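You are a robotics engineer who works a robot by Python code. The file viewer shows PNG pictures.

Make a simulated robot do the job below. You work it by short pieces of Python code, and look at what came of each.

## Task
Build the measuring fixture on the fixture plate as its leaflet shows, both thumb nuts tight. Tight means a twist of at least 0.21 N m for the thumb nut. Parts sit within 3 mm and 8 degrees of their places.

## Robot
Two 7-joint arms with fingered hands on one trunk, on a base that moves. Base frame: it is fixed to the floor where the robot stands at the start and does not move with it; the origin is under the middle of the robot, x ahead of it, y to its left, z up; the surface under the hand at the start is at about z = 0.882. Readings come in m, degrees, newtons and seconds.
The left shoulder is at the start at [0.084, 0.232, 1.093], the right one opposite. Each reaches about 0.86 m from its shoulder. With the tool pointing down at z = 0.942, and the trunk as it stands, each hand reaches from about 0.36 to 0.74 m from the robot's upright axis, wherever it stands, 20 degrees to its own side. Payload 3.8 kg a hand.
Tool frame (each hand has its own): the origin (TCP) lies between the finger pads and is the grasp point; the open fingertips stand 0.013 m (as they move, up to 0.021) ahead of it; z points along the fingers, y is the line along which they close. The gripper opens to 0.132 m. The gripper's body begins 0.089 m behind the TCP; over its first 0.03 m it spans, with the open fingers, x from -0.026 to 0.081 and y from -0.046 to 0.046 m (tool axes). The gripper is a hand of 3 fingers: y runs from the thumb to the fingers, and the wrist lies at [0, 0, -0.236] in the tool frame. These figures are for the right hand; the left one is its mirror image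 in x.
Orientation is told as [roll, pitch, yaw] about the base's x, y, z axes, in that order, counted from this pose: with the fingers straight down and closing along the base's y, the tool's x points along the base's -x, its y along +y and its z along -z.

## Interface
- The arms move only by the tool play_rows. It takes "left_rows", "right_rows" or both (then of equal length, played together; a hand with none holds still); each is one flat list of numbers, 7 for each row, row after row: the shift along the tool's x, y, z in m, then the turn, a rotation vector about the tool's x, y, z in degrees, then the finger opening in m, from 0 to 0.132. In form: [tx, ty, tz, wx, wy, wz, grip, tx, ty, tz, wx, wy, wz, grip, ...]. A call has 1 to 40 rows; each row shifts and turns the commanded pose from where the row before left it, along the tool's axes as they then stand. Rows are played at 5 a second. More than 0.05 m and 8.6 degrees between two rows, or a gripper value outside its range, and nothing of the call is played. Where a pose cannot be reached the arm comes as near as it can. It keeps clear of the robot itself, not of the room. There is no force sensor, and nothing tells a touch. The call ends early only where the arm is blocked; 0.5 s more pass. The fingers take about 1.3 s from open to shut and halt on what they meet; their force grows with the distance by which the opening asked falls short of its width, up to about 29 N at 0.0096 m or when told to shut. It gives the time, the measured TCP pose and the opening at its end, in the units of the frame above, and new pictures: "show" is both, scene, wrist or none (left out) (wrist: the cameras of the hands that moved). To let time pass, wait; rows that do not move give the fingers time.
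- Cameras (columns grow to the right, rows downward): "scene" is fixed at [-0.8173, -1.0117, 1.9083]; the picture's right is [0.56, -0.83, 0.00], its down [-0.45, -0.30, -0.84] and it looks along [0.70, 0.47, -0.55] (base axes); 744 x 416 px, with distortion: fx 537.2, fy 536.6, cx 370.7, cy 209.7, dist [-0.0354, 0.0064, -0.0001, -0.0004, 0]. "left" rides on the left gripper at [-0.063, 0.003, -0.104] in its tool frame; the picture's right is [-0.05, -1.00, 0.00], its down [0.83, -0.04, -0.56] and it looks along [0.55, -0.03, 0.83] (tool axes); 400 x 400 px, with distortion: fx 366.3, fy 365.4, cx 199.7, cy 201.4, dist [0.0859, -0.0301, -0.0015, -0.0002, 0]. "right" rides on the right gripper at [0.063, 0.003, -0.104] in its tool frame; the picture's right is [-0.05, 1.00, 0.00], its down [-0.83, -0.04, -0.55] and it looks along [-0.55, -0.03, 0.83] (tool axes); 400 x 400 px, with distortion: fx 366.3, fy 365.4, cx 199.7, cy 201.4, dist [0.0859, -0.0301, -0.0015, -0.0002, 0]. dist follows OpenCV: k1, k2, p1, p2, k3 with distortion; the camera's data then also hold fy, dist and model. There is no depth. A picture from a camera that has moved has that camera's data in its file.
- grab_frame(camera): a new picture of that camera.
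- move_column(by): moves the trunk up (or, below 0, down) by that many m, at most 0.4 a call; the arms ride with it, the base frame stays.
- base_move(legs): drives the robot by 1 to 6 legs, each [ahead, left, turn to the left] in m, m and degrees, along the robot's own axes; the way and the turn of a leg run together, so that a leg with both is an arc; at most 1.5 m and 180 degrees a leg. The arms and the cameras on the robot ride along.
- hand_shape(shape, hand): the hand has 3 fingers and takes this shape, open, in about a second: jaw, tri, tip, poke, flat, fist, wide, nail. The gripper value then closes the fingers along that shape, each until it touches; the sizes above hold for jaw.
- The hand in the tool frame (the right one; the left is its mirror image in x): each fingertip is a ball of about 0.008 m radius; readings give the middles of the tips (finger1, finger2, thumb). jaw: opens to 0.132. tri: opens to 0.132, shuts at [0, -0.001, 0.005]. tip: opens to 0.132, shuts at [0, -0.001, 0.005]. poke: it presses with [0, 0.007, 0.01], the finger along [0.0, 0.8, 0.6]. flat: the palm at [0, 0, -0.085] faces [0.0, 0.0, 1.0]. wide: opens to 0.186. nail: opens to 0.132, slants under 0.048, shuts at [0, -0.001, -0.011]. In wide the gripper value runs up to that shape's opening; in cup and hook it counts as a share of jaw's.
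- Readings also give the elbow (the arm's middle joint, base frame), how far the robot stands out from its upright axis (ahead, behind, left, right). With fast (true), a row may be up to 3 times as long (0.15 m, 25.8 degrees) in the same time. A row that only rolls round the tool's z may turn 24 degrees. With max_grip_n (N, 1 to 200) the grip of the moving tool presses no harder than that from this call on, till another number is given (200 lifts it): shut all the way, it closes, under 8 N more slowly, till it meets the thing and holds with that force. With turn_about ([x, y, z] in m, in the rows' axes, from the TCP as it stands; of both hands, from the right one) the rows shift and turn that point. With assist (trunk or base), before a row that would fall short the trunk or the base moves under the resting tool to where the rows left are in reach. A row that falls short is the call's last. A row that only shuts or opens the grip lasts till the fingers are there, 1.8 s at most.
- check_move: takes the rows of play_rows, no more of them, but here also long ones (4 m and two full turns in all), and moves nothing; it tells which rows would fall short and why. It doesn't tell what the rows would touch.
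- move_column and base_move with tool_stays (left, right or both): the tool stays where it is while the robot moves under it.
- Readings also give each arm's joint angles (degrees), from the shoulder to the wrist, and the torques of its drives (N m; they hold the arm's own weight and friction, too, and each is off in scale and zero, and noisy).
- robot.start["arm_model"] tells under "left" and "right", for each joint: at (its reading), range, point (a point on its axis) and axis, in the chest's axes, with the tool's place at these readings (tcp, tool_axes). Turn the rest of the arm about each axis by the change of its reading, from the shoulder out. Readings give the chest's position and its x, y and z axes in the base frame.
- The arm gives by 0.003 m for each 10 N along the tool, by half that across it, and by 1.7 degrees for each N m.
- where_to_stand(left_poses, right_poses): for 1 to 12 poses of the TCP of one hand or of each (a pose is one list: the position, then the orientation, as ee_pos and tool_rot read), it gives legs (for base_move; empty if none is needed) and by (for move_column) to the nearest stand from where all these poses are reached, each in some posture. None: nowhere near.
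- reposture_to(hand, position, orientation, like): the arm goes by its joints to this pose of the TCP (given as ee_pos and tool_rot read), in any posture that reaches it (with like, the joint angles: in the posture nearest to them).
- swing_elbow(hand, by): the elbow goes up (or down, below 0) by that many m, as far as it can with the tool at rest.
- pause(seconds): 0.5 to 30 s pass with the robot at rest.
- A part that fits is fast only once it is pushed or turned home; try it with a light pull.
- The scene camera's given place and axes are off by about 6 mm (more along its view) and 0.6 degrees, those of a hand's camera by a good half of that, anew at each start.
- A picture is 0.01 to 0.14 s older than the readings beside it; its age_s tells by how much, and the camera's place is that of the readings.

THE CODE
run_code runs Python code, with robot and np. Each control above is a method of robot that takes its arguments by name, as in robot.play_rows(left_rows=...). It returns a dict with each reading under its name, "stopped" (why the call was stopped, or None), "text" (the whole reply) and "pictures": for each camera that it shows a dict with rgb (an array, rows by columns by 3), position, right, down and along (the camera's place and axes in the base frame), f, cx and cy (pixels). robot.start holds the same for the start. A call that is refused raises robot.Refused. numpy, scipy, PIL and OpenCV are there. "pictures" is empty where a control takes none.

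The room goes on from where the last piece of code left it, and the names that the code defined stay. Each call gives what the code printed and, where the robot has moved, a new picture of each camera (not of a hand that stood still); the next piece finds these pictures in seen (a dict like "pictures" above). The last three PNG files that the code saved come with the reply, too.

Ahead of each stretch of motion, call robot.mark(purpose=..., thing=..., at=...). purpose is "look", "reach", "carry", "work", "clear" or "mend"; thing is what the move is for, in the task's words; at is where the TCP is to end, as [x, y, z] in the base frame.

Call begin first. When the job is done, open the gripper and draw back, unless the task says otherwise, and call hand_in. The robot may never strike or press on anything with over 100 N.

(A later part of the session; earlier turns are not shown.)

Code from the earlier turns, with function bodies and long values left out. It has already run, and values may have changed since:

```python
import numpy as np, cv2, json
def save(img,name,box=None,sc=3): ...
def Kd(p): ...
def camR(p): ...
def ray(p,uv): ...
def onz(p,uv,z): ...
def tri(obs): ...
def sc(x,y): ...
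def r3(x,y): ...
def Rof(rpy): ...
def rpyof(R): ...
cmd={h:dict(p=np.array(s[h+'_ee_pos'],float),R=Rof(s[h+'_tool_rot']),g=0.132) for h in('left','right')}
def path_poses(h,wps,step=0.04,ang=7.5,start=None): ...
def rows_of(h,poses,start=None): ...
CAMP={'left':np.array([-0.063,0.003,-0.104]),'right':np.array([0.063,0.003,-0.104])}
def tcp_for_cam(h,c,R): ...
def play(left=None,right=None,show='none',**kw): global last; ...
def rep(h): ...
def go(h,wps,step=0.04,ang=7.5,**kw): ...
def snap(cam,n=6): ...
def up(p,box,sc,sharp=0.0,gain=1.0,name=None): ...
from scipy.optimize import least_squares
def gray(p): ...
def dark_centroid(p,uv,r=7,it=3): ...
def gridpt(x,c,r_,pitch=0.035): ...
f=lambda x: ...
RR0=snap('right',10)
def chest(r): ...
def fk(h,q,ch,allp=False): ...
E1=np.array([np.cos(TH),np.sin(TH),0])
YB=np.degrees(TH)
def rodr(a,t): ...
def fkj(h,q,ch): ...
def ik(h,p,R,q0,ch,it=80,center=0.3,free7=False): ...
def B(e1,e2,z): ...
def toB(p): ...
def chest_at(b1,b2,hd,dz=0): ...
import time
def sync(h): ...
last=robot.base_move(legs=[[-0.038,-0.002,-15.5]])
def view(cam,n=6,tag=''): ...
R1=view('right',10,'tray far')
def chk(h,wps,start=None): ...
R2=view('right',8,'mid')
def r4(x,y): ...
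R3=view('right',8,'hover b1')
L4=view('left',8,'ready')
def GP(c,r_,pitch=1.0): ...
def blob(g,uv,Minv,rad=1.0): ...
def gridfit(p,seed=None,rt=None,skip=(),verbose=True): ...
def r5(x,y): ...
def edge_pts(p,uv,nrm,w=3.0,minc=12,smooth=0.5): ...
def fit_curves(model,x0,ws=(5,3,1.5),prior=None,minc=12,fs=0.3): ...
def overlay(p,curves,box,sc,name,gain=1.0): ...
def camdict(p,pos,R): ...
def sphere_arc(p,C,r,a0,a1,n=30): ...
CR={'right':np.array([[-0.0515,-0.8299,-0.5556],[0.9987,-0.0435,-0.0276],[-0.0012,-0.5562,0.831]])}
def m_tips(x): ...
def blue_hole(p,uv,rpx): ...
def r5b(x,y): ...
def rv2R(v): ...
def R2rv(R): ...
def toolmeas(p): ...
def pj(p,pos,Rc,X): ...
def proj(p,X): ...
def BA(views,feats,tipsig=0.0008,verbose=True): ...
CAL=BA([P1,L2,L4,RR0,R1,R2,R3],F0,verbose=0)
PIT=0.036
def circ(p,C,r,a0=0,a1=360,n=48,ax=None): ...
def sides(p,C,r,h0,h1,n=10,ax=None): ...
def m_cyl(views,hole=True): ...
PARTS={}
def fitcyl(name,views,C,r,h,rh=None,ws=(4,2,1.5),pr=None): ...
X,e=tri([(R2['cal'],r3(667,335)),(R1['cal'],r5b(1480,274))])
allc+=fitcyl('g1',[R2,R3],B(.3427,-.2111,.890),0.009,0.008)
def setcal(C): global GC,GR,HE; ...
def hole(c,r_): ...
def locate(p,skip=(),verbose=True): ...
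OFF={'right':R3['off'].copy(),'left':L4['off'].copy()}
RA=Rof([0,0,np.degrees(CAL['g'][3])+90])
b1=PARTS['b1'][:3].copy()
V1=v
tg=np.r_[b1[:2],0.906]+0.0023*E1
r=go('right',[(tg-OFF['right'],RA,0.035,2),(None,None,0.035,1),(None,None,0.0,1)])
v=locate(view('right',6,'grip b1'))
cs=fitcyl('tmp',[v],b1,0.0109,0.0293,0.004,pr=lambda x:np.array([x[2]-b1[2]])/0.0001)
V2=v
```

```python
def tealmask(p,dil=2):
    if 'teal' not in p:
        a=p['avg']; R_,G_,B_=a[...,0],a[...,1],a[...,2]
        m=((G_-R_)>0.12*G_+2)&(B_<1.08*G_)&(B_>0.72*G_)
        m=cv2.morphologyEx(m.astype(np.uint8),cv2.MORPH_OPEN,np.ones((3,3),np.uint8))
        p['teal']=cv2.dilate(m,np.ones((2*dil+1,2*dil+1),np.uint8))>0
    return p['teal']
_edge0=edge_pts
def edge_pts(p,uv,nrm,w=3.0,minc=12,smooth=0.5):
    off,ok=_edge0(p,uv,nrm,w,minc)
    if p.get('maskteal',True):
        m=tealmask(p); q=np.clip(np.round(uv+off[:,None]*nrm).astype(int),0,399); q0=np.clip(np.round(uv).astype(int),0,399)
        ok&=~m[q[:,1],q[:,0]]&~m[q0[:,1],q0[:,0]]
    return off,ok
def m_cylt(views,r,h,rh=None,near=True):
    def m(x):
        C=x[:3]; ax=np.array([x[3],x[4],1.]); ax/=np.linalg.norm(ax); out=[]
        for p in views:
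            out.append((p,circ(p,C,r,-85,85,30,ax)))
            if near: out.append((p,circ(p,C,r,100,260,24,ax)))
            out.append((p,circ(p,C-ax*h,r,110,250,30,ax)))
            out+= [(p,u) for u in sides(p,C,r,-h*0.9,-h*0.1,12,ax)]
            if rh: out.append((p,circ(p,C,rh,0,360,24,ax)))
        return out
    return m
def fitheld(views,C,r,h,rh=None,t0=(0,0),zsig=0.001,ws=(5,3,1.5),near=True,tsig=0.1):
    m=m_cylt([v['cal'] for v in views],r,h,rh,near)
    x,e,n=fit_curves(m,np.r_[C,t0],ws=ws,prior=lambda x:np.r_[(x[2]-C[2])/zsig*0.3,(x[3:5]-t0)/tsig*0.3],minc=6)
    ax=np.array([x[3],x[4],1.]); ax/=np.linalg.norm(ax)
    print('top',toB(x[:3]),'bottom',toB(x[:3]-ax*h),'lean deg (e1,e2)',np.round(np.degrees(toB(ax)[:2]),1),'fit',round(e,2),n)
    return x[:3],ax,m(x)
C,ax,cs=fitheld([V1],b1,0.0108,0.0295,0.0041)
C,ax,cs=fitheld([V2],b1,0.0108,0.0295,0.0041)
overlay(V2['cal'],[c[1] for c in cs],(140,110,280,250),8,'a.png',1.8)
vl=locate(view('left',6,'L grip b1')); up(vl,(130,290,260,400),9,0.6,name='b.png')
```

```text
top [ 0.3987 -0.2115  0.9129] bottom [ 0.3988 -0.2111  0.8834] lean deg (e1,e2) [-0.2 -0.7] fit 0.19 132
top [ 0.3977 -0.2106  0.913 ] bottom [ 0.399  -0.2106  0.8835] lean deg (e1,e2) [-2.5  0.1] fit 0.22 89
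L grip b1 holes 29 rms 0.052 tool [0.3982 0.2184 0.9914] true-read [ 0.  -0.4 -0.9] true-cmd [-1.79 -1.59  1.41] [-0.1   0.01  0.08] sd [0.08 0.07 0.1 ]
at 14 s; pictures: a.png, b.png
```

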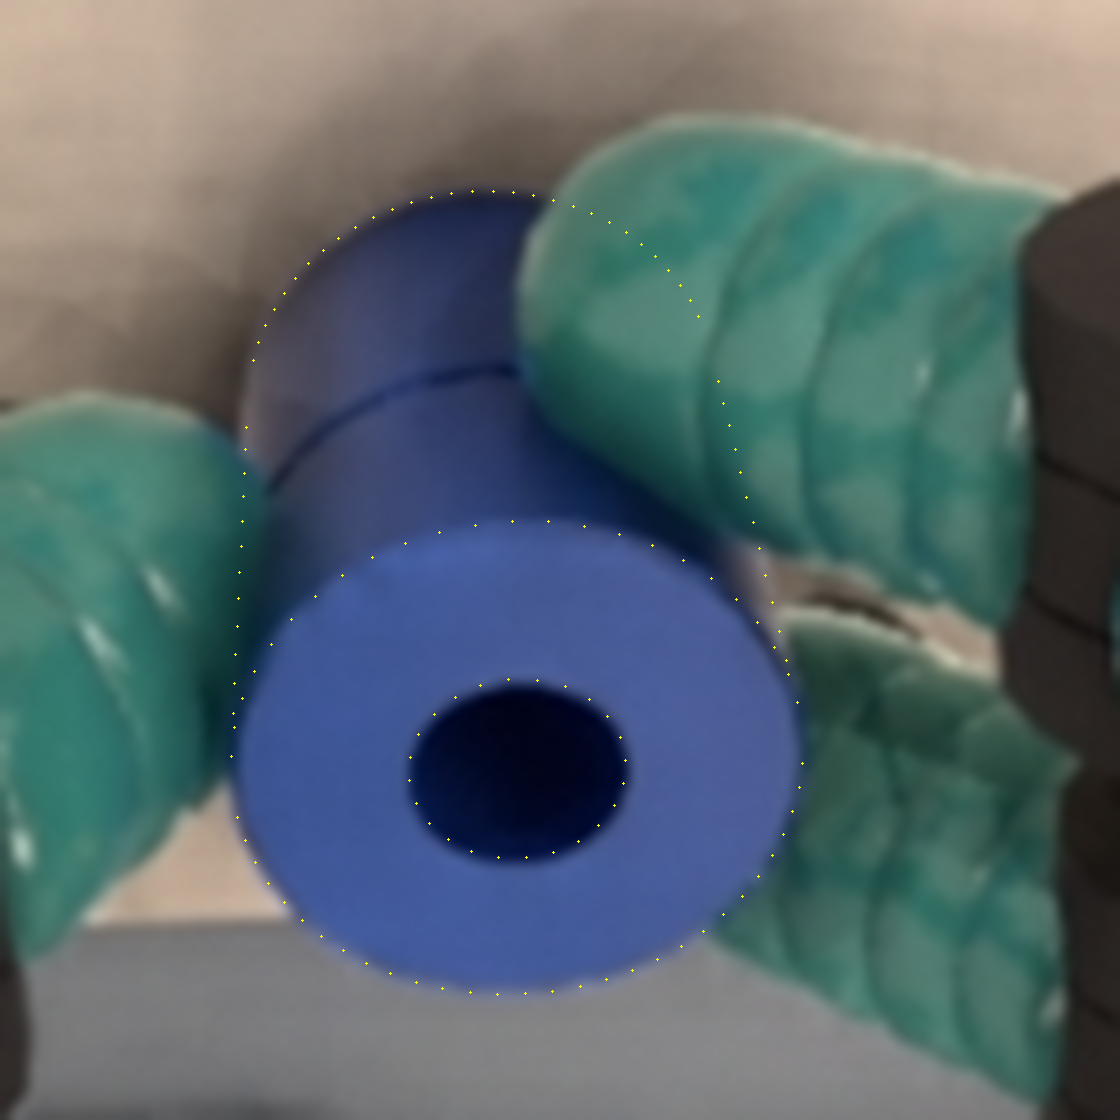

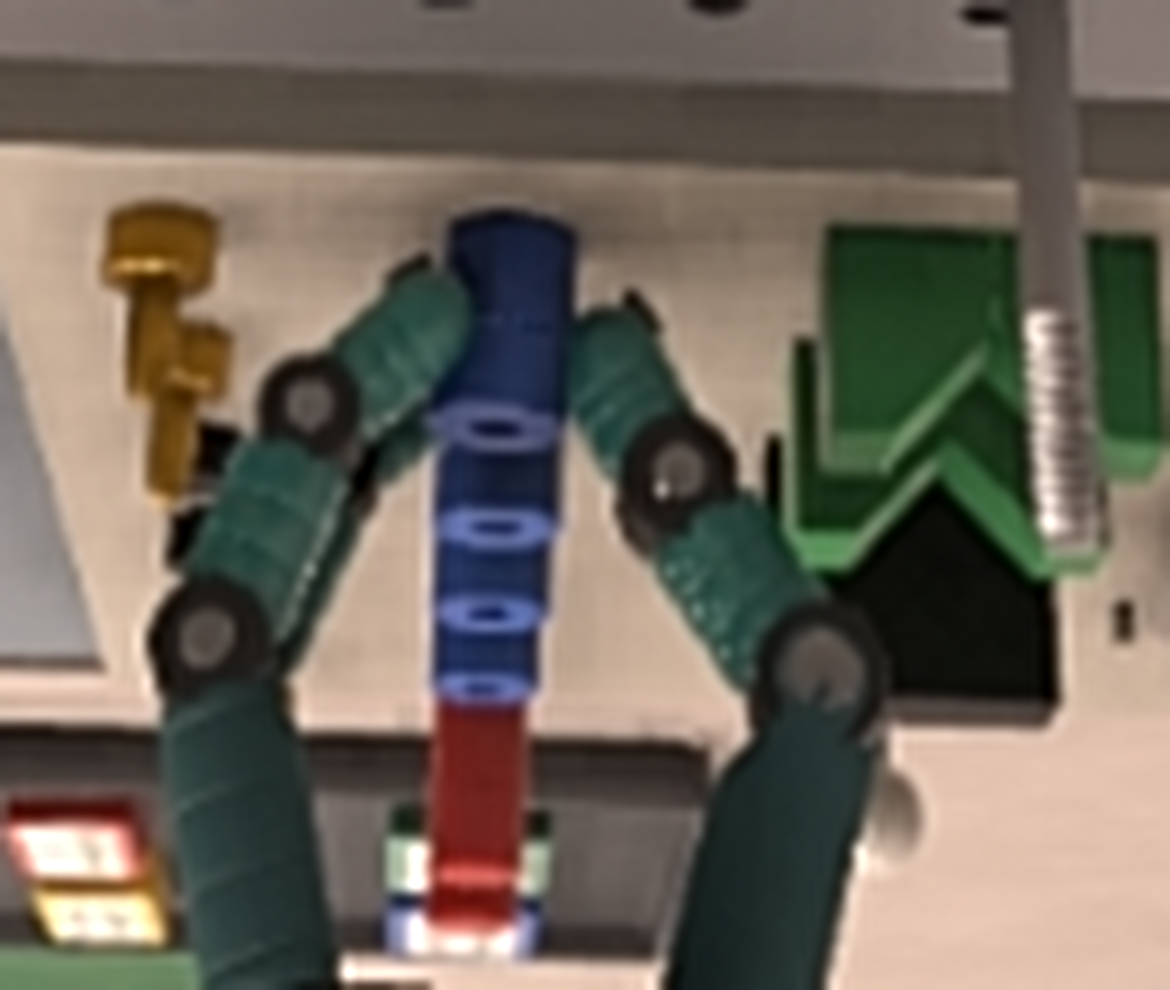

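```python
robot.mark(purpose='carry',thing='first blue standoff',at=list(map(float,hole(2,0)+[0,0,0.024])))
p0=cmd['right']['p'].copy()
r=go('right',[(p0+[0,0,0.016]+0.0005*E1,None,0,3),(p0+[0,0,0.04]+0.0005*E1,None,0,2)])
v=locate(view('right',6,'lift b1')); print(v['tips'],r['right_opening'])
C,ax,cs=fitheld([v],v['tool'][0]+v['tool'][1]@np.array([-0.001,0.004,-0.007]),0.0108,0.0295,0.0041,t0=ax[:2])
print('in tool',v['tool'][1].T@(C-v['tool'][0]),v['tool'][1].T@ax)
overlay(v['cal'],[c[1] for c in cs],(140,100,280,250),8,'a.png',1.6); V3=v
vl=locate(view('left',6,'L lift b1')); up(vl,(130,290,260,400),9,0.6,name='b.png')
```

```text
right t 15.4 pos [0.3308, -0.3128, 0.9459] rot [-0.1, 0.0, 74.7] err mm [-1.9 -0.2  0.7] deg [-0.  -0.1  0.4] open 0.0112 
   q [-21.1, 143.0, 56.7, 110.0, -57.6, 73.0, 53.4] tq [9.48, 1.52, 5.18, -3.47, 0.12, 0.12, -0.02]
lift b1 holes 17 rms 0.037 tool [ 0.4021 -0.2115  0.9457] true-read [-0.6  0.  -0.6] true-cmd [-2.73 -0.4   0.58] [ 0.01 -0.1   0.31] sd [0.08 0.08 0.12]
[[ 0.0116  0.0111  0.0047]
 [-0.0115  0.0166  0.0059]
 [-0.0002 -0.0126  0.0029]] 0.0112
top [ 0.3973 -0.21    0.9527] bottom [ 0.3999 -0.21    0.9233] lean deg (e1,e2) [-5.1  0. ] fit 0.16 92
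in tool [-0.0016  0.0048 -0.007 ] [-0.0011  0.0876 -0.9962]
L lift b1 holes 29 rms 0.05 tool [0.3981 0.2185 0.9915] true-read [ 0.  -0.4 -0.9] true-cmd [-1.87 -1.52  1.49] [-0.1   0.01  0.09] sd [0.08 0.07 0.1 ]
at 15 s; pictures: scene, right, a.png, b.png
```

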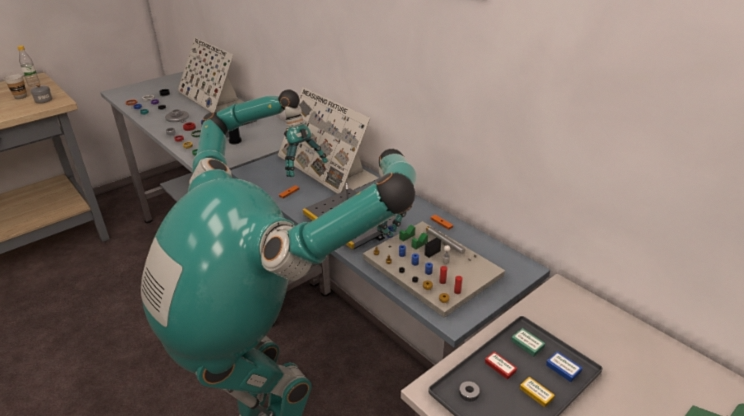

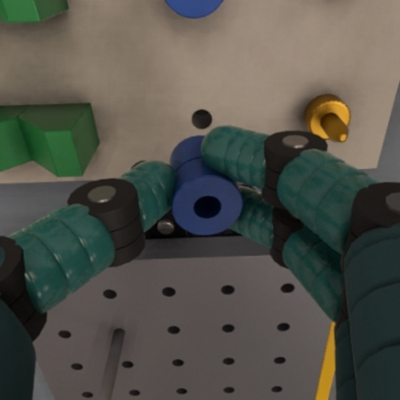

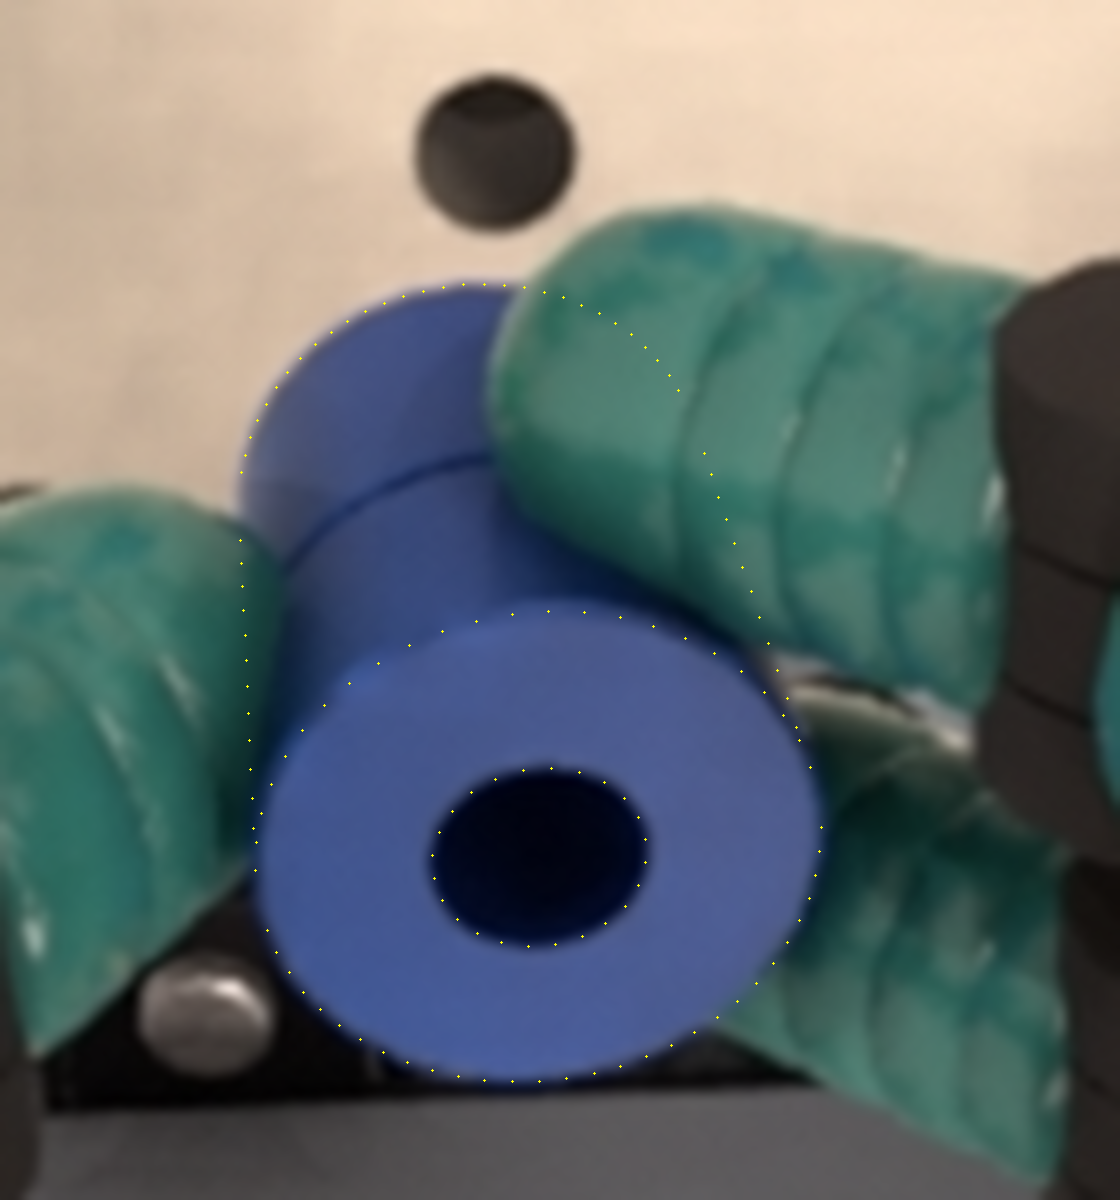

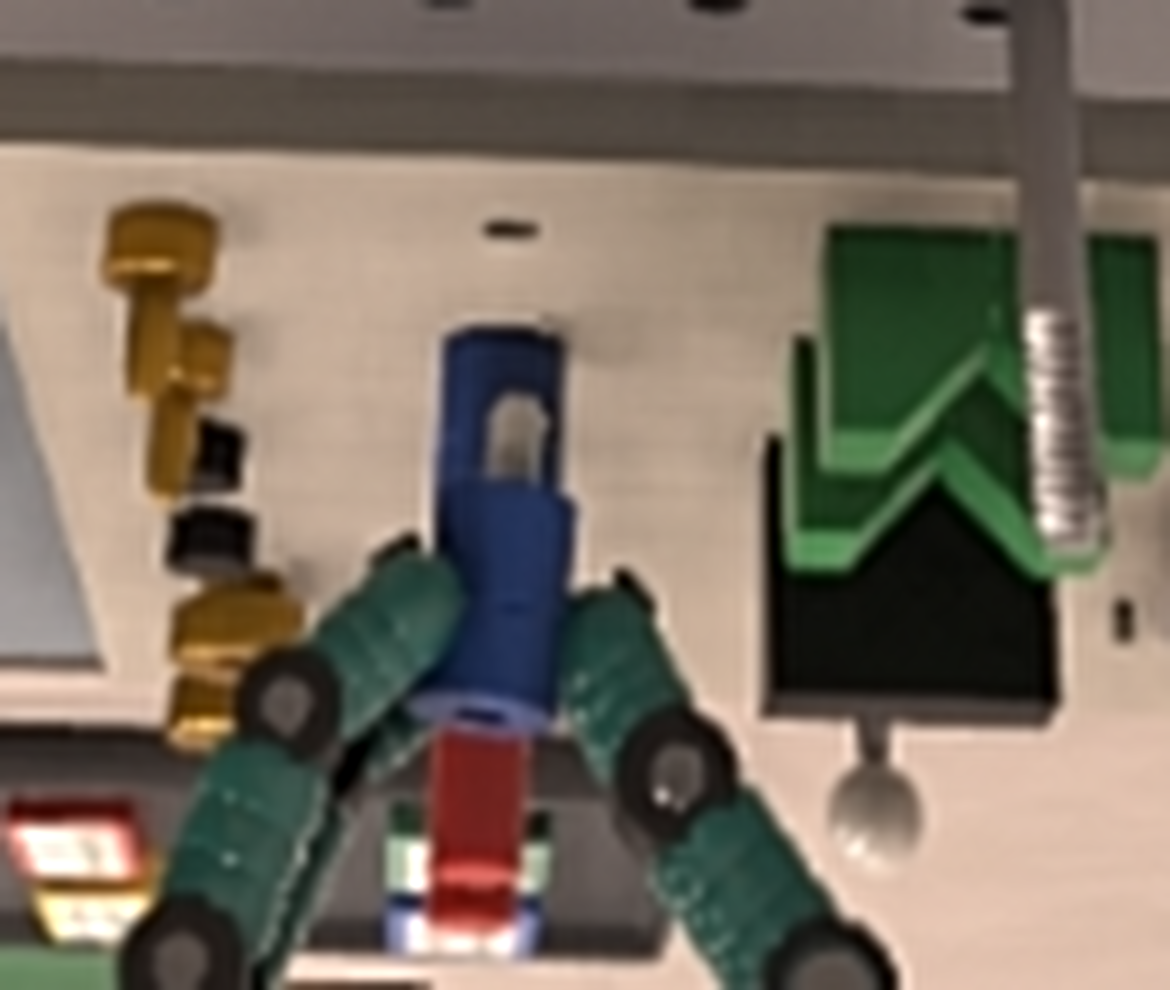

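```python
def smooth_path(h,pts,R1=None,g1=None,vmax=0.04,rad=0.04,rspan=(0,1),gspan=(0,1),ang=7.5,vend=0.008,acc=0.014,start=None):
    c=start or cmd[h]; P=[c['p']]+[np.array(p,float) for p in pts]; D=[P[0]]
    for i in range(1,len(P)-1):
        a,b=P[i-1]-P[i],P[i+1]-P[i]; la,lb=np.linalg.norm(a),np.linalg.norm(b)
        ra=min(rad,la*(0.75 if i==1 else 0.5)); rb=min(rad,lb*(0.75 if i==len(P)-2 else 0.5))
        A,Bb=P[i]+a/la*ra,P[i]+b/lb*rb
        for t in np.linspace(0,1,15): D.append((1-t)**2*A+2*t*(1-t)*P[i]+t*t*Bb)
    D.append(P[-1]); D=np.array(D); S=np.r_[0,np.cumsum(np.linalg.norm(np.diff(D,axis=0),axis=1))]; L=S[-1]
    R0_=c['R']; R1=R0_ if R1 is None else R1; g1=c['g'] if g1 is None else g1
    rv=R1 if np.ndim(R1)==1 else R2rv(R0_.T@R1); th=np.degrees(np.linalg.norm(rv))
    if th>1e-6: vmax=min(vmax,ang*L*(rspan[1]-rspan[0])/th)
    n=1
    while True:
        k=np.arange(n); w=np.minimum(np.minimum(vend+acc*k,vend+acc*(n-1-k)),vmax)
        if w.sum()>=L-1e-9: break
        n+=1
    s_=np.cumsum(w)/w.sum(); out=[]
    for u in s_:
        p=np.array([np.interp(u*L,S,D[:,j]) for j in range(3)])
        tr=np.clip((u-rspan[0])/(rspan[1]-rspan[0]),0,1); tg=np.clip((u-gspan[0])/(gspan[1]-gspan[0]),0,1)
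        out.append((p,R0_@rv2R(rv*tr),c['g']+(g1-c['g'])*tg))
    return out
def align(a,b):
    v=np.cross(a,b); s_=np.linalg.norm(v)
    return np.eye(3) if s_<1e-9 else rv2R(v/s_*np.arctan2(s_,a@b))
ZU=np.array([0,0,1.])
HELD=dict(C=v['tool'][1].T@(C-v['tool'][0]),ax=v['tool'][1].T@ax)
def pose_for(held,Ctarget,Rnom):
    R=align(Rnom@held['ax'],ZU)@Rnom; return np.array(Ctarget)-R@held['C'],R
pt,Rt=pose_for(HELD,hole(2,0)+[0,0,0.0295+0.015+0.008],RA)
OFF['right']=v['off'].copy(); pt_c=pt-OFF['right']
p0=cmd['right']['p']
ps=smooth_path('right',[np.r_[p0[:2],1.02],np.r_[pt_c[:2],1.02],pt_c],Rt)
print(len(ps),[np.round(toB(q[0]),3) for q in ps])
t=robot.check_move(right_rows=rows_of('right',ps))['text']; print(t)
```

```text
13 [array([ 0.405, -0.211,  0.953]), array([ 0.405, -0.211,  0.974]), array([ 0.408, -0.204,  1.008]), array([ 0.421, -0.171,  1.02 ]), array([ 0.435, -0.135,  1.02 ]), array([ 0.449, -0.098,  1.02 ]), array([ 0.463, -0.062,  1.02 ]), array([ 0.477, -0.026,  1.02 ]), array([0.491, 0.01 , 1.019]), array([0.502, 0.037, 0.997]), array([0.503, 0.039, 0.962]), array([0.503, 0.039, 0.941]), array([0.503, 0.039, 0.933])]
right hand would fall short: row 4, 5, 6, 7, 8, 9, 10 (row 4: joint 2 at its end (1 is at the shoulder); short by 0.005 m and 0.0 degrees; another posture of the arm reaches the last pose; with assist the robot looks for a place from which the rows are in reach)
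right fingertips at the last pose, as now bent (base frame): [[0.478, -0.106, 0.931], [0.479, -0.081, 0.929], [0.504, -0.1, 0.93]]
at 15 s; pictures: scene
```

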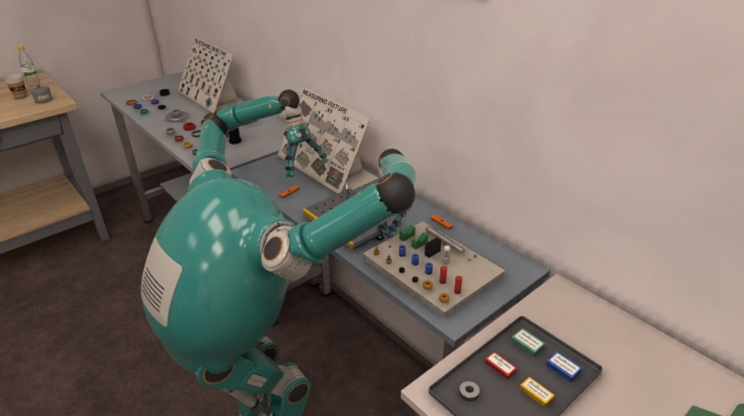

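```python
CH=chest(last); q0=np.array(last['right_joint angles'])
def selfmotion(h,q0,sg,n=200,st=2.0):
    p,R,_,_=fkj(h,q0,CH); q=np.array(q0,float); prev=None; out=[]
    for k in range(n):
        P,RR,J,pts_=fkj(h,q,CH); nv=np.linalg.svd(J)[2][-1]
        if prev is None: nv=nv*np.sign(nv[0])*sg
        elif nv@prev<0: nv=-nv
        prev=nv; q=q+nv*st
        q,e,mg,el=ik(h,p,R,q,CH,it=2,center=0); out.append((q.copy(),mg,toB(el)))
    return out
for sg in(1,-1):
    for q,mg,el in selfmotion('right',q0,sg,100)[::10]: print(sg,np.round(q),round(mg),np.round(el,2))
print(last['right_elbow'],toB(last['right_elbow']))
for p in [cmd['right']['p'],cmd['right']['p']+[0,0,0.07],pt_c+[0,0,0.08],pt_c]:
    q,e,mg,el=ik('right',p,RA,[120,55,-75,110,-70,85,70],CH); print(np.round(q),e,mg,toB(el))
for z in(0.975,0.99,1.0,1.02):
    print(z,chk('right',[(np.r_[p0[:2],z],None,None),(np.r_[pt_c[:2],z],Rt,None),(pt_c,None,None)]))
```

```text
1 [-20. 143.  55. 110. -57.  72.  53.] 4 [ 0.21 -0.43  1.26]
1 [-10. 148.  42. 110. -50.  66.  48.] -1 [ 0.2  -0.4   1.29]
1 [ -3. 155.  31. 111. -41.  60.  41.] -8 [ 0.19 -0.37  1.31]
1 [  2. 162.  21. 111. -31.  54.  32.] -15 [ 0.18 -0.34  1.33]
1 [  5. 170.  13. 111. -19.  51.  22.] -23 [ 0.17 -0.3   1.35]
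1 [  7. 178.   6. 112.  -6.  49.  11.] -31 [ 0.16 -0.25  1.36]
1 [   7. -174.   -0.  112.    7.   49.   -1.] -151 [ 0.16 -0.21  1.36]
1 [   7. -165.   -6.  112.   19.   51.  -12.] -142 [ 0.16 -0.17  1.35]
1 [   5. -157.  -13.  111.   32.   55.  -22.] -134 [ 0.16 -0.13  1.33]
1 [   3. -148.  -21.  111.   43.   61.  -32.] -125 [ 0.16 -0.09  1.31]
-1 [-22. 143.  58. 110. -58.  74.  54.] 4 [ 0.21 -0.43  1.25]
-1 [-33. 140.  72. 110. -64.  79.  57.] 7 [ 0.22 -0.44  1.22]
-1 [-45. 139.  86. 109. -69.  85.  60.] 8 [ 0.23 -0.45  1.2 ]
-1 [-57. 139. 100. 110. -73.  91.  62.] 8 [ 0.24 -0.46  1.17]
-1 [-68. 141. 114. 110. -78.  97.  63.] -2 [ 0.25 -0.46  1.14]
-1 [-79. 145. 128. 110. -83. 104.  64.] -13 [ 0.25 -0.46  1.11]
-1 [-89. 150. 142. 111. -88. 112.  65.] -23 [ 0.26 -0.45  1.07]
-1 [-96. 158. 154. 111. -95. 122.  65.] -30 [ 0.27 -0.43  1.03]
-1 [-101.  167.  164.  111. -103.  133.   63.] -35 [ 0.28 -0.4   0.98]
-1 [-103.  177.  173.  111. -113.  143.   58.] -37 [ 0.28 -0.36  0.95]
[0.0862, -0.4698, 1.2551] [ 0.2099 -0.4291  1.2551]
[128.  80. -85. 119. -71.  87.  65.] 2.7755575615628914e-16 25.331530894915034 [ 0.2538 -0.4691  1.1887]
[138.  80. -86. 113. -64.  94.  62.] 1.1102230246251565e-16 21.30814568375638 [ 0.2445 -0.4615  1.2193]
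[142.  31. -92.  65. -61.  91.  62.] 2.7511642410880956e-16 23.96592712165966 [ 0.3404 -0.2114  1.2294]
[134.  32. -91.  72. -68.  85.  66.] 1.594436429147036e-16 30.339600976300517 [ 0.3584 -0.2225  1.1859]
0.975 right hand would fall short: row 2, 3 (row 2: joint 2 at its end (1 is at the shoulder); short by 0.226 m and 4.0 degrees; another posture of the arm reaches the last pose; with assist the robot looks for a place from which the rows are in reach)
0.99 right hand would fall short: row 2, 3 (row 2: joint 2 at its end (1 is at the shoulder); short by 0.226 m and 4.0 degrees; another posture of the arm reaches the last pose; with assist the robot looks for a place from which the rows are in reach)
1.0 right hand would fall short: row 2, 3 (row 2: joint 2 at its end (1 is at the shoulder); short by 0.228 m and 4.0 degrees; another posture of the arm reaches the last pose; with assist the robot looks for a place from which the rows are in reach)
1.02 right hand would fall short: row 2, 3 (row 2: joint 2 at its end (1 is at the shoulder); short by 0.229 m and 4.0 degrees; another posture of the arm reaches the last pose; with assist the robot looks for a place from which the rows are in reach)
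at 15 s; pictures: scene
```

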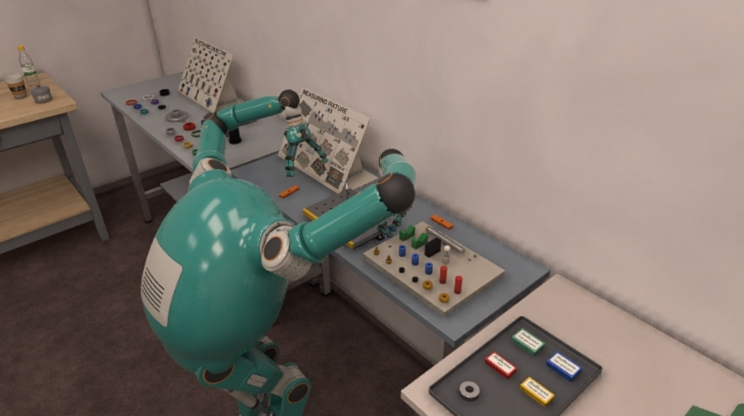

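```python
for zs in(0.946,1.0,1.03):
  qs,e,mg,el=ik('right',np.r_[p0[:2],zs],RA,q0,CH,center=0)
  for pe in [B(.43,-.16,1.04),np.r_[pt_c[:2],1.03]]:
    qe,e,mg,el=ik('right',pe,Rt,[120,55,-75,110,-70,85,70],CH)
    print(zs,np.round(qs),np.round(qe))
    for t in np.linspace(0,1,9):
        P,R,_,pp=fkj('right',qs+(qe-qs)*t,CH); print('    ',np.round(toB(P),3),np.round(rpyof(R)),np.round(toB(pp[3]),2))
```

```text
0.946 [-21. 143.  57. 110. -57.  73.  53.] [143.  68. -91.  99. -57.  96.  60.]
     [ 0.405 -0.211  0.946] [-0. -0. 74.] [ 0.21 -0.43  1.25]
     [ 0.421 -0.299  0.998] [-6. -1. 61.] [ 0.15 -0.47  1.26]
     [ 0.417 -0.358  1.021] [-7. -8. 50.] [ 0.11 -0.51  1.24]
     [ 0.415 -0.379  1.015] [ -3. -16.  45.] [ 0.1  -0.54  1.19]
     [ 0.423 -0.357  0.998] [  4. -22.  44.] [ 0.12 -0.55  1.15]
     [ 0.434 -0.304  0.989] [  9. -25.  49.] [ 0.17 -0.54  1.13]
     [ 0.439 -0.24   0.993] [ 11. -22.  58.] [ 0.22 -0.51  1.13]
     [ 0.435 -0.187  1.01 ] [  9. -14.  68.] [ 0.27 -0.46  1.18]
     [ 0.43 -0.16  1.04] [ 5. -0. 74.] [ 0.28 -0.4   1.24]
0.946 [-21. 143.  57. 110. -57.  73.  53.] [145.  28. -96.  56. -53.  95.  56.]
     [ 0.405 -0.211  0.946] [-0. -0. 74.] [ 0.21 -0.43  1.25]
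     [ 0.442 -0.326  1.01 ] [-7. -8. 54.] [ 0.14 -0.49  1.25]
     [ 0.449 -0.405  1.019] [ -3. -21.  39.] [ 0.1  -0.54  1.19]
     [ 0.467 -0.415  0.983] [ 10. -32.  29.] [ 0.12 -0.56  1.12]
     [ 0.501 -0.35   0.943] [ 25. -36.  25.] [ 0.18 -0.54  1.06]
     [ 0.529 -0.233  0.932] [ 33. -36.  33.] [ 0.26 -0.48  1.04]
     [ 0.53  -0.108  0.947] [ 30. -31.  49.] [ 0.33 -0.4   1.08]
     [ 0.514 -0.014  0.978] [ 20. -18.  66.] [ 0.36 -0.29  1.15]
     [0.503 0.039 1.03 ] [ 5. -0. 74.] [ 0.33 -0.19  1.24]
1.0 [-17. 143.  59. 105. -53.  81.  51.] [143.  68. -91.  99. -57.  96.  60.]
     [ 0.405 -0.211  1.   ] [-0. -0. 74.] [ 0.2  -0.43  1.27]
     [ 0.415 -0.297  1.044] [-6. -3. 61.] [ 0.14 -0.47  1.27]
     [ 0.409 -0.357  1.057] [ -6. -10.  51.] [ 0.1  -0.51  1.24]
     [ 0.408 -0.378  1.044] [ -2. -18.  46.] [ 0.1  -0.54  1.19]
     [ 0.418 -0.358  1.021] [  5. -23.  45.] [ 0.12 -0.55  1.15]
     [ 0.431 -0.306  1.007] [ 10. -25.  50.] [ 0.17 -0.54  1.13]
     [ 0.437 -0.241  1.006] [ 11. -22.  59.] [ 0.23 -0.51  1.14]
     [ 0.434 -0.188  1.017] [ 10. -14.  68.] [ 0.27 -0.46  1.18]
     [ 0.43 -0.16  1.04] [ 5. -0. 74.] [ 0.28 -0.4   1.24]
1.0 [-17. 143.  59. 105. -53.  81.  51.] [145.  28. -96.  56. -53.  95.  56.]
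     [ 0.405 -0.211  1.   ] [-0. -0. 74.] [ 0.2  -0.43  1.27]
     [ 0.433 -0.324  1.055] [ -6. -10.  55.] [ 0.13 -0.49  1.25]
     [ 0.44  -0.402  1.055] [ -1. -23.  40.] [ 0.1  -0.54  1.19]
     [ 0.46  -0.413  1.013] [ 12. -34.  30.] [ 0.12 -0.56  1.12]
     [ 0.498 -0.349  0.97 ] [ 27. -38.  27.] [ 0.18 -0.54  1.06]
     [ 0.527 -0.234  0.953] [ 34. -37.  34.] [ 0.27 -0.48  1.05]
     [ 0.528 -0.109  0.963] [ 31. -31.  50.] [ 0.34 -0.39  1.08]
     [ 0.512 -0.014  0.986] [ 20. -19.  66.] [ 0.36 -0.29  1.15]
     [0.503 0.039 1.03 ] [ 5. -0. 74.] [ 0.33 -0.19  1.24]
1.03 [-14. 143.  60. 102. -51.  85.  50.] [143.  68. -91.  99. -57.  96.  60.]
     [ 0.405 -0.211  1.03 ] [-0. -0. 74.] [ 0.2  -0.42  1.27]
     [ 0.411 -0.297  1.07 ] [-6. -3. 61.] [ 0.14 -0.47  1.27]
     [ 0.405 -0.359  1.079] [ -6. -10.  51.] [ 0.1  -0.51  1.24]
     [ 0.405 -0.381  1.061] [ -1. -18.  46.] [ 0.09 -0.54  1.2 ]
     [ 0.416 -0.361  1.035] [  5. -24.  46.] [ 0.12 -0.55  1.15]
     [ 0.43  -0.309  1.017] [ 10. -26.  50.] [ 0.17 -0.54  1.13]
     [ 0.437 -0.244  1.013] [ 11. -22.  59.] [ 0.23 -0.51  1.14]
     [ 0.434 -0.189  1.021] [ 10. -14.  68.] [ 0.27 -0.46  1.18]
     [ 0.43 -0.16  1.04] [ 5. -0. 74.] [ 0.28 -0.4   1.24]
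1.03 [-14. 143.  60. 102. -51.  85.  50.] [145.  28. -96.  56. -53.  95.  56.]
     [ 0.405 -0.211  1.03 ] [-0. -0. 74.] [ 0.2  -0.42  1.27]
     [ 0.429 -0.325  1.081] [ -6. -10.  55.] [ 0.13 -0.49  1.25]
     [ 0.435 -0.404  1.076] [ -1. -24.  41.] [ 0.1  -0.54  1.19]
     [ 0.457 -0.416  1.03 ] [ 13. -35.  31.] [ 0.12 -0.55  1.12]
     [ 0.496 -0.353  0.984] [ 27. -39.  27.] [ 0.19 -0.54  1.06]
     [ 0.526 -0.237  0.964] [ 34. -38.  34.] [ 0.27 -0.48  1.05]
     [ 0.528 -0.112  0.971] [ 31. -32.  50.] [ 0.34 -0.39  1.08]
     [ 0.512 -0.015  0.99 ] [ 21. -19.  66.] [ 0.36 -0.29  1.16]
     [0.503 0.039 1.03 ] [ 5. -0. 74.] [ 0.33 -0.19  1.24]
at 15 s; pictures: none, as the robot has not moved
```

```python
r=go('right',[(np.r_[p0[:2],1.02],None,0,3)])
pe=B(.42,-.19,1.04); qe,e,mg,el=ik('right',pe,Rt,[120,55,-75,110,-70,85,70],CH); print(qe)
last=robot.reposture_to(hand='right',position=list(map(float,pe)),orientation=list(map(float,rpyof(Rt))),like=list(map(float,qe)))
print(last['text'])
cmd['right']['p']=pe.copy(); cmd['right']['R']=Rt.copy(); rep('right')
v=locate(view('right',6,'after reposture')); print(v['tips'])
def held_from(v,r_=0.0108,h=0.0295,rh=0.0041,others=(),**kw):
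    tp,tR=v['tool']; a0=tR@HELD['ax']
    C,ax,cs=fitheld([v]+list(others),tp+tR@HELD['C'],r_,h,rh,t0=a0[:2]/a0[2],**kw)
    HELD['C']=tR.T@(C-tp); HELD['ax']=tR.T@ax; print('in tool',np.round(HELD['C']*1000,1),np.round(np.degrees(HELD['ax'][:2]),1))
    return C,ax,cs
C,ax,cs=held_from(v)
overlay(v['cal'],[c[1] for c in cs],(140,100,280,250),8,'a.png',1.6)
```

```text
right t 16.4 pos [0.3298, -0.3134, 1.0211] rot [-0.1, 0.0, 74.7] err mm [-2.9 -0.8  1.1] deg [-0.  -0.1  0.4] open 0.0112 
   q [-15.0, 142.5, 60.7, 103.4, -51.8, 84.3, 50.7] tq [9.92, 2.74, 4.95, -3.89, 0.13, 0.11, -0.02]
[142.9582  73.1665 -91.2287 102.2248 -57.3308  96.7724  58.8683]
Traceback (most recent call last):
  File "code30", line 4, in <module>
    last=robot.reposture_to(hand='right',position=list(map(float,pe)),orientation=list(map(float,rpyof(Rt))),like=list(map(float,qe)))
Refused: it found no way there; nothing moved
at 16 s; pictures: scene, right
```

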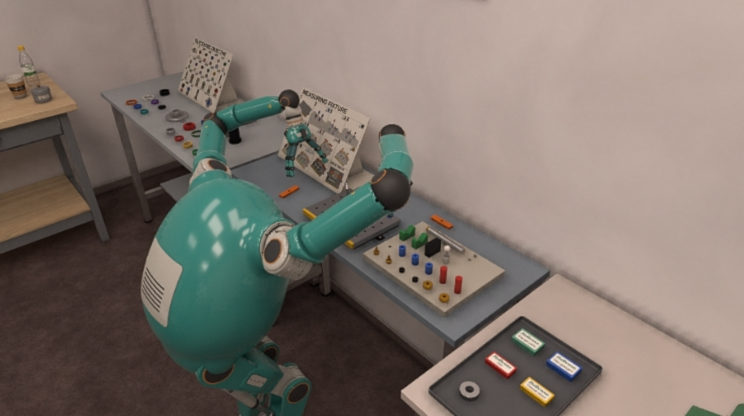

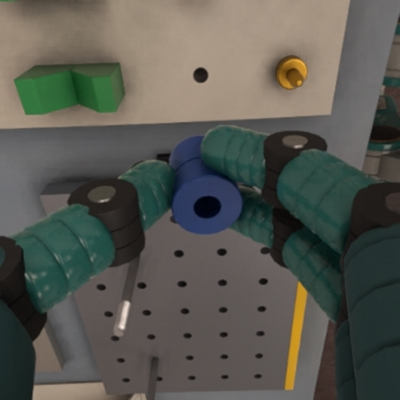

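```python
qs=np.array(last['right_joint angles']); CH=chest(last); P0_=fkj('right',qs,CH)[0]
cands=[]
for e1,e2,z in[(.40,-.21,1.04),(.38,-.21,1.04),(.40,-.26,1.04),(.38,-.26,1.03),(.40,-.31,1.04),(.36,-.26,1.03),(.36,-.31,1.03),(.40,-.36,1.04),(.36,-.21,1.02)]:
    pe=B(e1,e2,z); qe,e,mg,el=ik('right',pe,Rt,[120,55,-75,110,-70,85,70],CH)
    dev=0;zmin=9;tilt=0
    for t in np.linspace(0,1,21):
        P,R,_,pp=fkj('right',qs+(qe-qs)*t,CH); d=pe-P0_; u=np.clip((P-P0_)@d/(d@d),0,1)
        dev=max(dev,np.linalg.norm(P-P0_-u*d)); zmin=min(zmin,P[2]); tilt=max(tilt,np.degrees(np.arccos(-R[2,2])))
    print(e1,e2,z,np.round(qe),round(mg),round(dev,3),round(zmin,3),round(tilt)); cands.append((pe,qe))
for e2 in(-0.3,-0.35,-0.4,-0.45):
  for e1 in(0.34,0.40):
    print(e1,e2,chk('right',[(B(e1,e2,1.02),None,None),(np.r_[pt_c[:2],1.02],Rt,None),(pt_c,None,None)])[:150])
```

```text
code31:9: RuntimeWarning: invalid value encountered in arccos
  dev=max(dev,np.linalg.norm(P-P0_-u*d)); zmin=min(zmin,P[2]); tilt=max(tilt,np.degrees(np.arccos(-R[2,2])))
0.4 -0.21 1.04 [143.  78. -90. 107. -57.  98.  60.] 17 0.167 1.017 21
0.38 -0.21 1.04 [142.  80. -87. 111. -56.  98.  63.] 17 0.16 1.02 20
0.4 -0.26 1.04 [143.  85. -91. 107. -59. 100.  53.] 15 0.13 1.018 17
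0.38 -0.26 1.03 [141.  87. -88. 112. -59. 100.  56.] 15 0.124 1.015 16
0.4 -0.31 1.04 [142.  91. -92. 106. -61. 103.  46.] 12 0.099 1.02 14
0.36 -0.26 1.03 [140.  90. -86. 117. -58. 100.  59.] 15 0.118 1.018 14
0.36 -0.31 1.03 [138.  96. -85. 115. -60. 103.  51.] 12 0.088 1.02 10
0.4 -0.36 1.04 [141.  96. -93. 103. -63. 106.  38.] 9 0.075 1.02 11
0.36 -0.21 1.02 [139.  82. -85. 118. -57.  96.  66.] 19 0.155 1.01 18
0.34 -0.3 right hand would fall short: row 2, 3 (row 2: joint 2 at its end (1 is at the shoulder); short by 0.227 m and 4.0 degrees; another posture of the arm 
0.4 -0.3 right hand would fall short: row 2, 3 (row 2: joint 2 at its end (1 is at the shoulder); short by 0.236 m and 3.0 degrees; another posture of the arm 
0.34 -0.35 right hand would fall short: row 2, 3 (row 2: joint 2 at its end (1 is at the shoulder); short by 0.231 m and 3.0 degrees; another posture of the arm 
0.4 -0.35 right hand would fall short: row 2, 3 (row 2: joint 2 at its end (1 is at the shoulder); short by 0.242 m and 3.0 degrees; another posture of the arm 
0.34 -0.4 right hand would fall short: row 2, 3 (row 2: joint 2 at its end (1 is at the shoulder); short by 0.234 m and 3.0 degrees; another posture of the arm 
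0.4 -0.4 right hand would fall short: row 2, 3 (row 2: joint 2 at its end (1 is at the shoulder); short by 0.247 m and 3.0 degrees; another posture of the arm 
0.34 -0.45 right hand would fall short: row 2, 3 (row 2: joint 2 at its end (1 is at the shoulder); short by 0.239 m and 2.0 degrees; another posture of the arm 
0.4 -0.45 right hand would fall short: row 2, 3 (row 2: joint 2 at its end (1 is at the shoulder); short by 0.251 m and 3.0 degrees; another posture of the arm
at 16 s; pictures: scene
```

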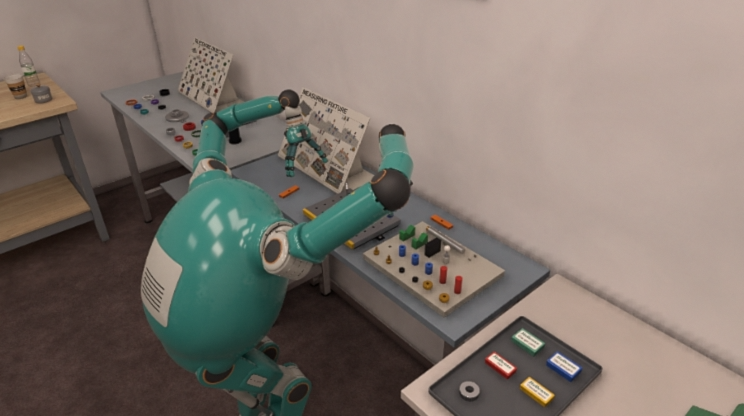

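```python
done=False
for i in(1,3,5,4,6,7):
    pe,qe=cands[i]
    try:
        last=robot.reposture_to(hand='right',position=list(map(float,pe)),orientation=list(map(float,rpyof(Rt))),like=list(map(float,qe))); done=True; print('ok',i); break
    except robot.Refused as ex: print(i,ex)
def held_from(v,r_=0.0108,h=0.0295,rh=0.0041,others=(),**kw):
    tp,tR=v['tool']; a0=tR@HELD['ax']
    C,ax,cs=fitheld([v]+list(others),tp+tR@HELD['C'],r_,h,rh,t0=a0[:2]/a0[2],**kw)
    HELD['C']=tR.T@(C-tp); HELD['ax']=tR.T@ax; print('in tool',np.round(HELD['C']*1000,1),np.round(np.degrees(HELD['ax'][:2]),1))
    return C,ax,cs
if done:
    print(last['text'])
    cmd['right']['p']=pe.copy(); cmd['right']['R']=Rt.copy(); rep('right')
v=locate(view('right',6,'after reposture')); print(v['tips'])
C,ax,cs=held_from(v)
overlay(v['cal'],[c[1] for c in cs],(140,100,280,250),8,'a.png',1.6)
```

```text
1 it found no way there; nothing moved
3 it found no way there; nothing moved
5 it found no way there; nothing moved
4 it found no way there; nothing moved
6 it found no way there; nothing moved
7 it found no way there; nothing moved
after reposture holes 25 rms 0.08 tool [ 0.4017 -0.2118  1.0209] true-read [-0.9  0.5 -0.9] true-cmd [-3.12 -0.68  0.86] [ 0.04 -0.05  0.28] sd [0.13 0.1  0.18]
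[[ 0.0116  0.0111  0.0047]
 [-0.0115  0.0166  0.0059]
 [-0.0002 -0.0126  0.0029]]
top [ 0.3969 -0.2096  1.0268] bottom [ 0.3996 -0.2096  0.9974] lean deg (e1,e2) [-5.2  0. ] fit 0.21 93
in tool [-2.2  4.7 -6. ] [-0.1  5.1]
at 16 s; pictures: scene, a.png
```

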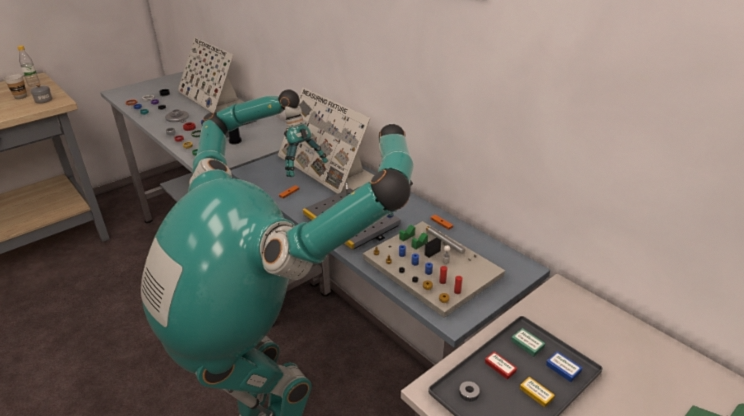

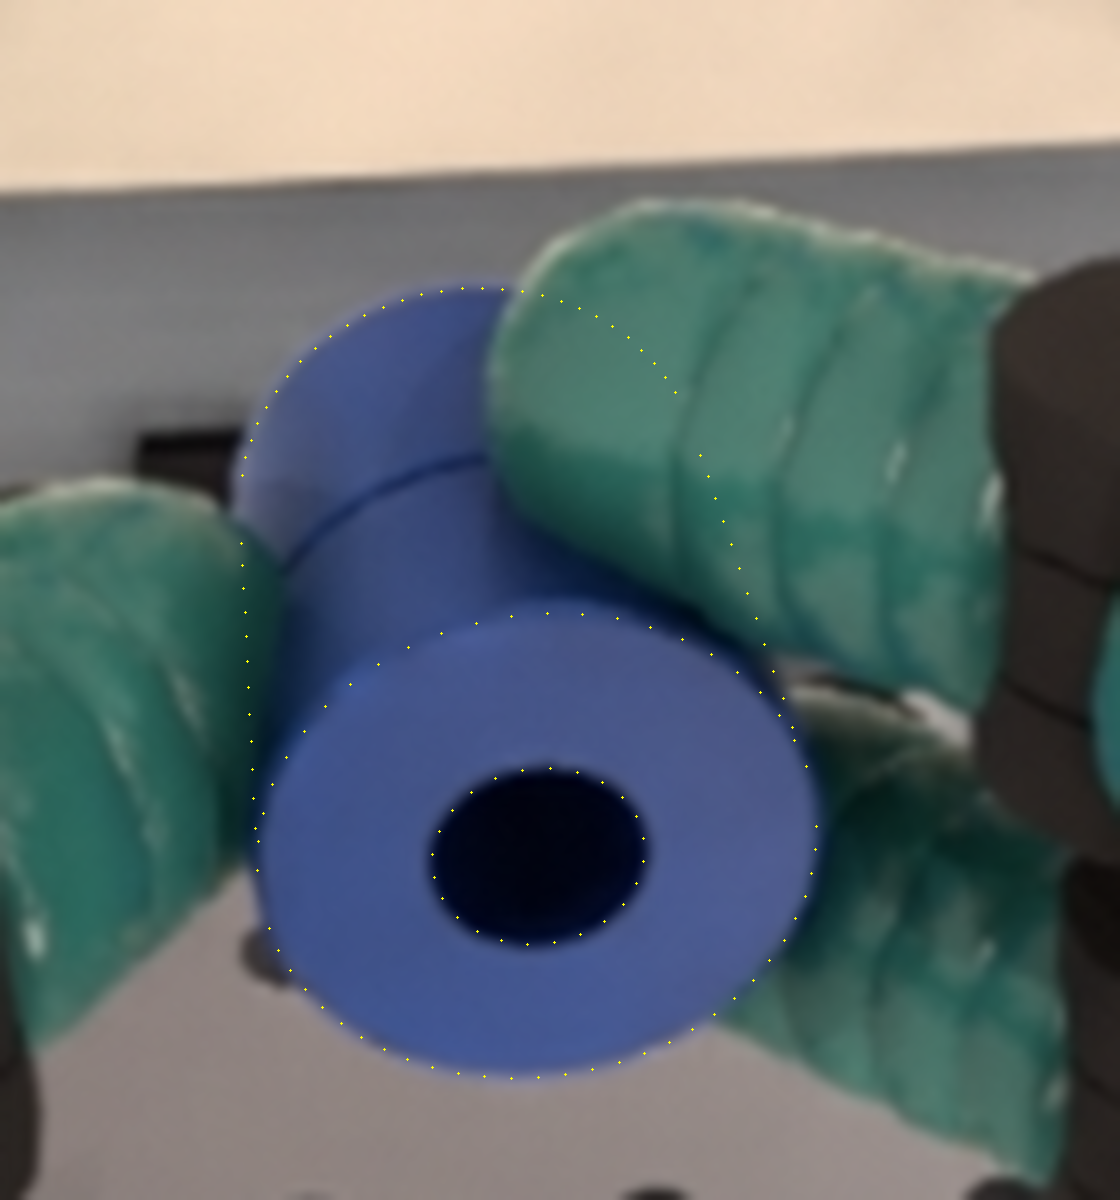

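```python
res=[]
t0=time.time()
for e1,e2,z,yaw in[(.26,-.42,1.10,0),(.26,-.42,1.02,90),(.28,-.35,1.02,90),(.30,-.42,1.02,90),(.26,-.35,1.05,90),(.25,-.3,1.05,90),(.3,-.5,1.02,90),(.22,-.42,1.05,90),(.26,-.42,1.10,90),(.28,-.28,1.05,90),(.30,-.21,1.02,90),(.3,-.42,1.02,30)]:
    Rv=Rof([0,0,YB+yaw])
    print(e1,e2,z,yaw,chk('right',[(B(e1,e2,z),Rv,None),(B(.39,-.22,1.0),RA,None),(np.r_[pt_c[:2],1.01],Rt,None),(pt_c,None,None)])[:170])
print(time.time()-t0)
```

```text
0.26 -0.42 1.1 0 right hand would fall short: row 1, 3, 4 (row 1: joint 1, 6 at its end (1 is at the shoulder); short by 0.023 m and 8.0 degrees; another posture of the arm reaches the la
0.26 -0.42 1.02 90 right hand would fall short: row 3, 4 (row 3: joint 2 at its end (1 is at the shoulder); short by 0.225 m and 4.0 degrees; another posture of the arm reaches the last pos
0.28 -0.35 1.02 90 right hand would fall short: row 3, 4 (row 3: joint 2 at its end (1 is at the shoulder); short by 0.226 m and 4.0 degrees; another posture of the arm reaches the last pos
0.3 -0.42 1.02 90 right hand would fall short: row 3, 4 (row 3: joint 2 at its end (1 is at the shoulder); short by 0.225 m and 4.0 degrees; another posture of the arm reaches the last pos
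0.26 -0.35 1.05 90 right hand would fall short: row 3, 4 (row 3: joint 2 at its end (1 is at the shoulder); short by 0.227 m and 4.0 degrees; another posture of the arm reaches the last pos
0.25 -0.3 1.05 90 right hand would fall short: row 3, 4 (row 3: joint 2 at its end (1 is at the shoulder); short by 0.225 m and 4.0 degrees; another posture of the arm reaches the last pos
0.3 -0.5 1.02 90 right hand would fall short: row 3, 4 (row 3: joint 2 at its end (1 is at the shoulder); short by 0.227 m and 4.0 degrees; another posture of the arm reaches the last pos
0.22 -0.42 1.05 90 right hand would fall short: row 3, 4 (row 3: joint 2 at its end (1 is at the shoulder); short by 0.226 m and 4.0 degrees; another posture of the arm reaches the last pos
0.26 -0.42 1.1 90 right hand would fall short: row 1, 3, 4 (row 1: joint 1, 6 at its end (1 is at the shoulder); short by 0.012 m and 0.0 degrees; another posture of the arm reaches the la
0.28 -0.28 1.05 90 right hand would fall short: row 3, 4 (row 3: joint 2 at its end (1 is at the shoulder); short by 0.226 m and 4.0 degrees; another posture of the arm reaches the last pos
0.3 -0.21 1.02 90 right hand would fall short: row 3, 4 (row 3: joint 2 at its end (1 is at the shoulder); short by 0.225 m and 4.0 degrees; another posture of the arm reaches the last pos
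0.3 -0.42 1.02 30 right hand would fall short: row 3, 4 (row 3: joint 2 at its end (1 is at the shoulder); short by 0.226 m and 4.0 degrees; another posture of the arm reaches the last pos
2.6256918907165527
at 16 s; pictures: scene
```

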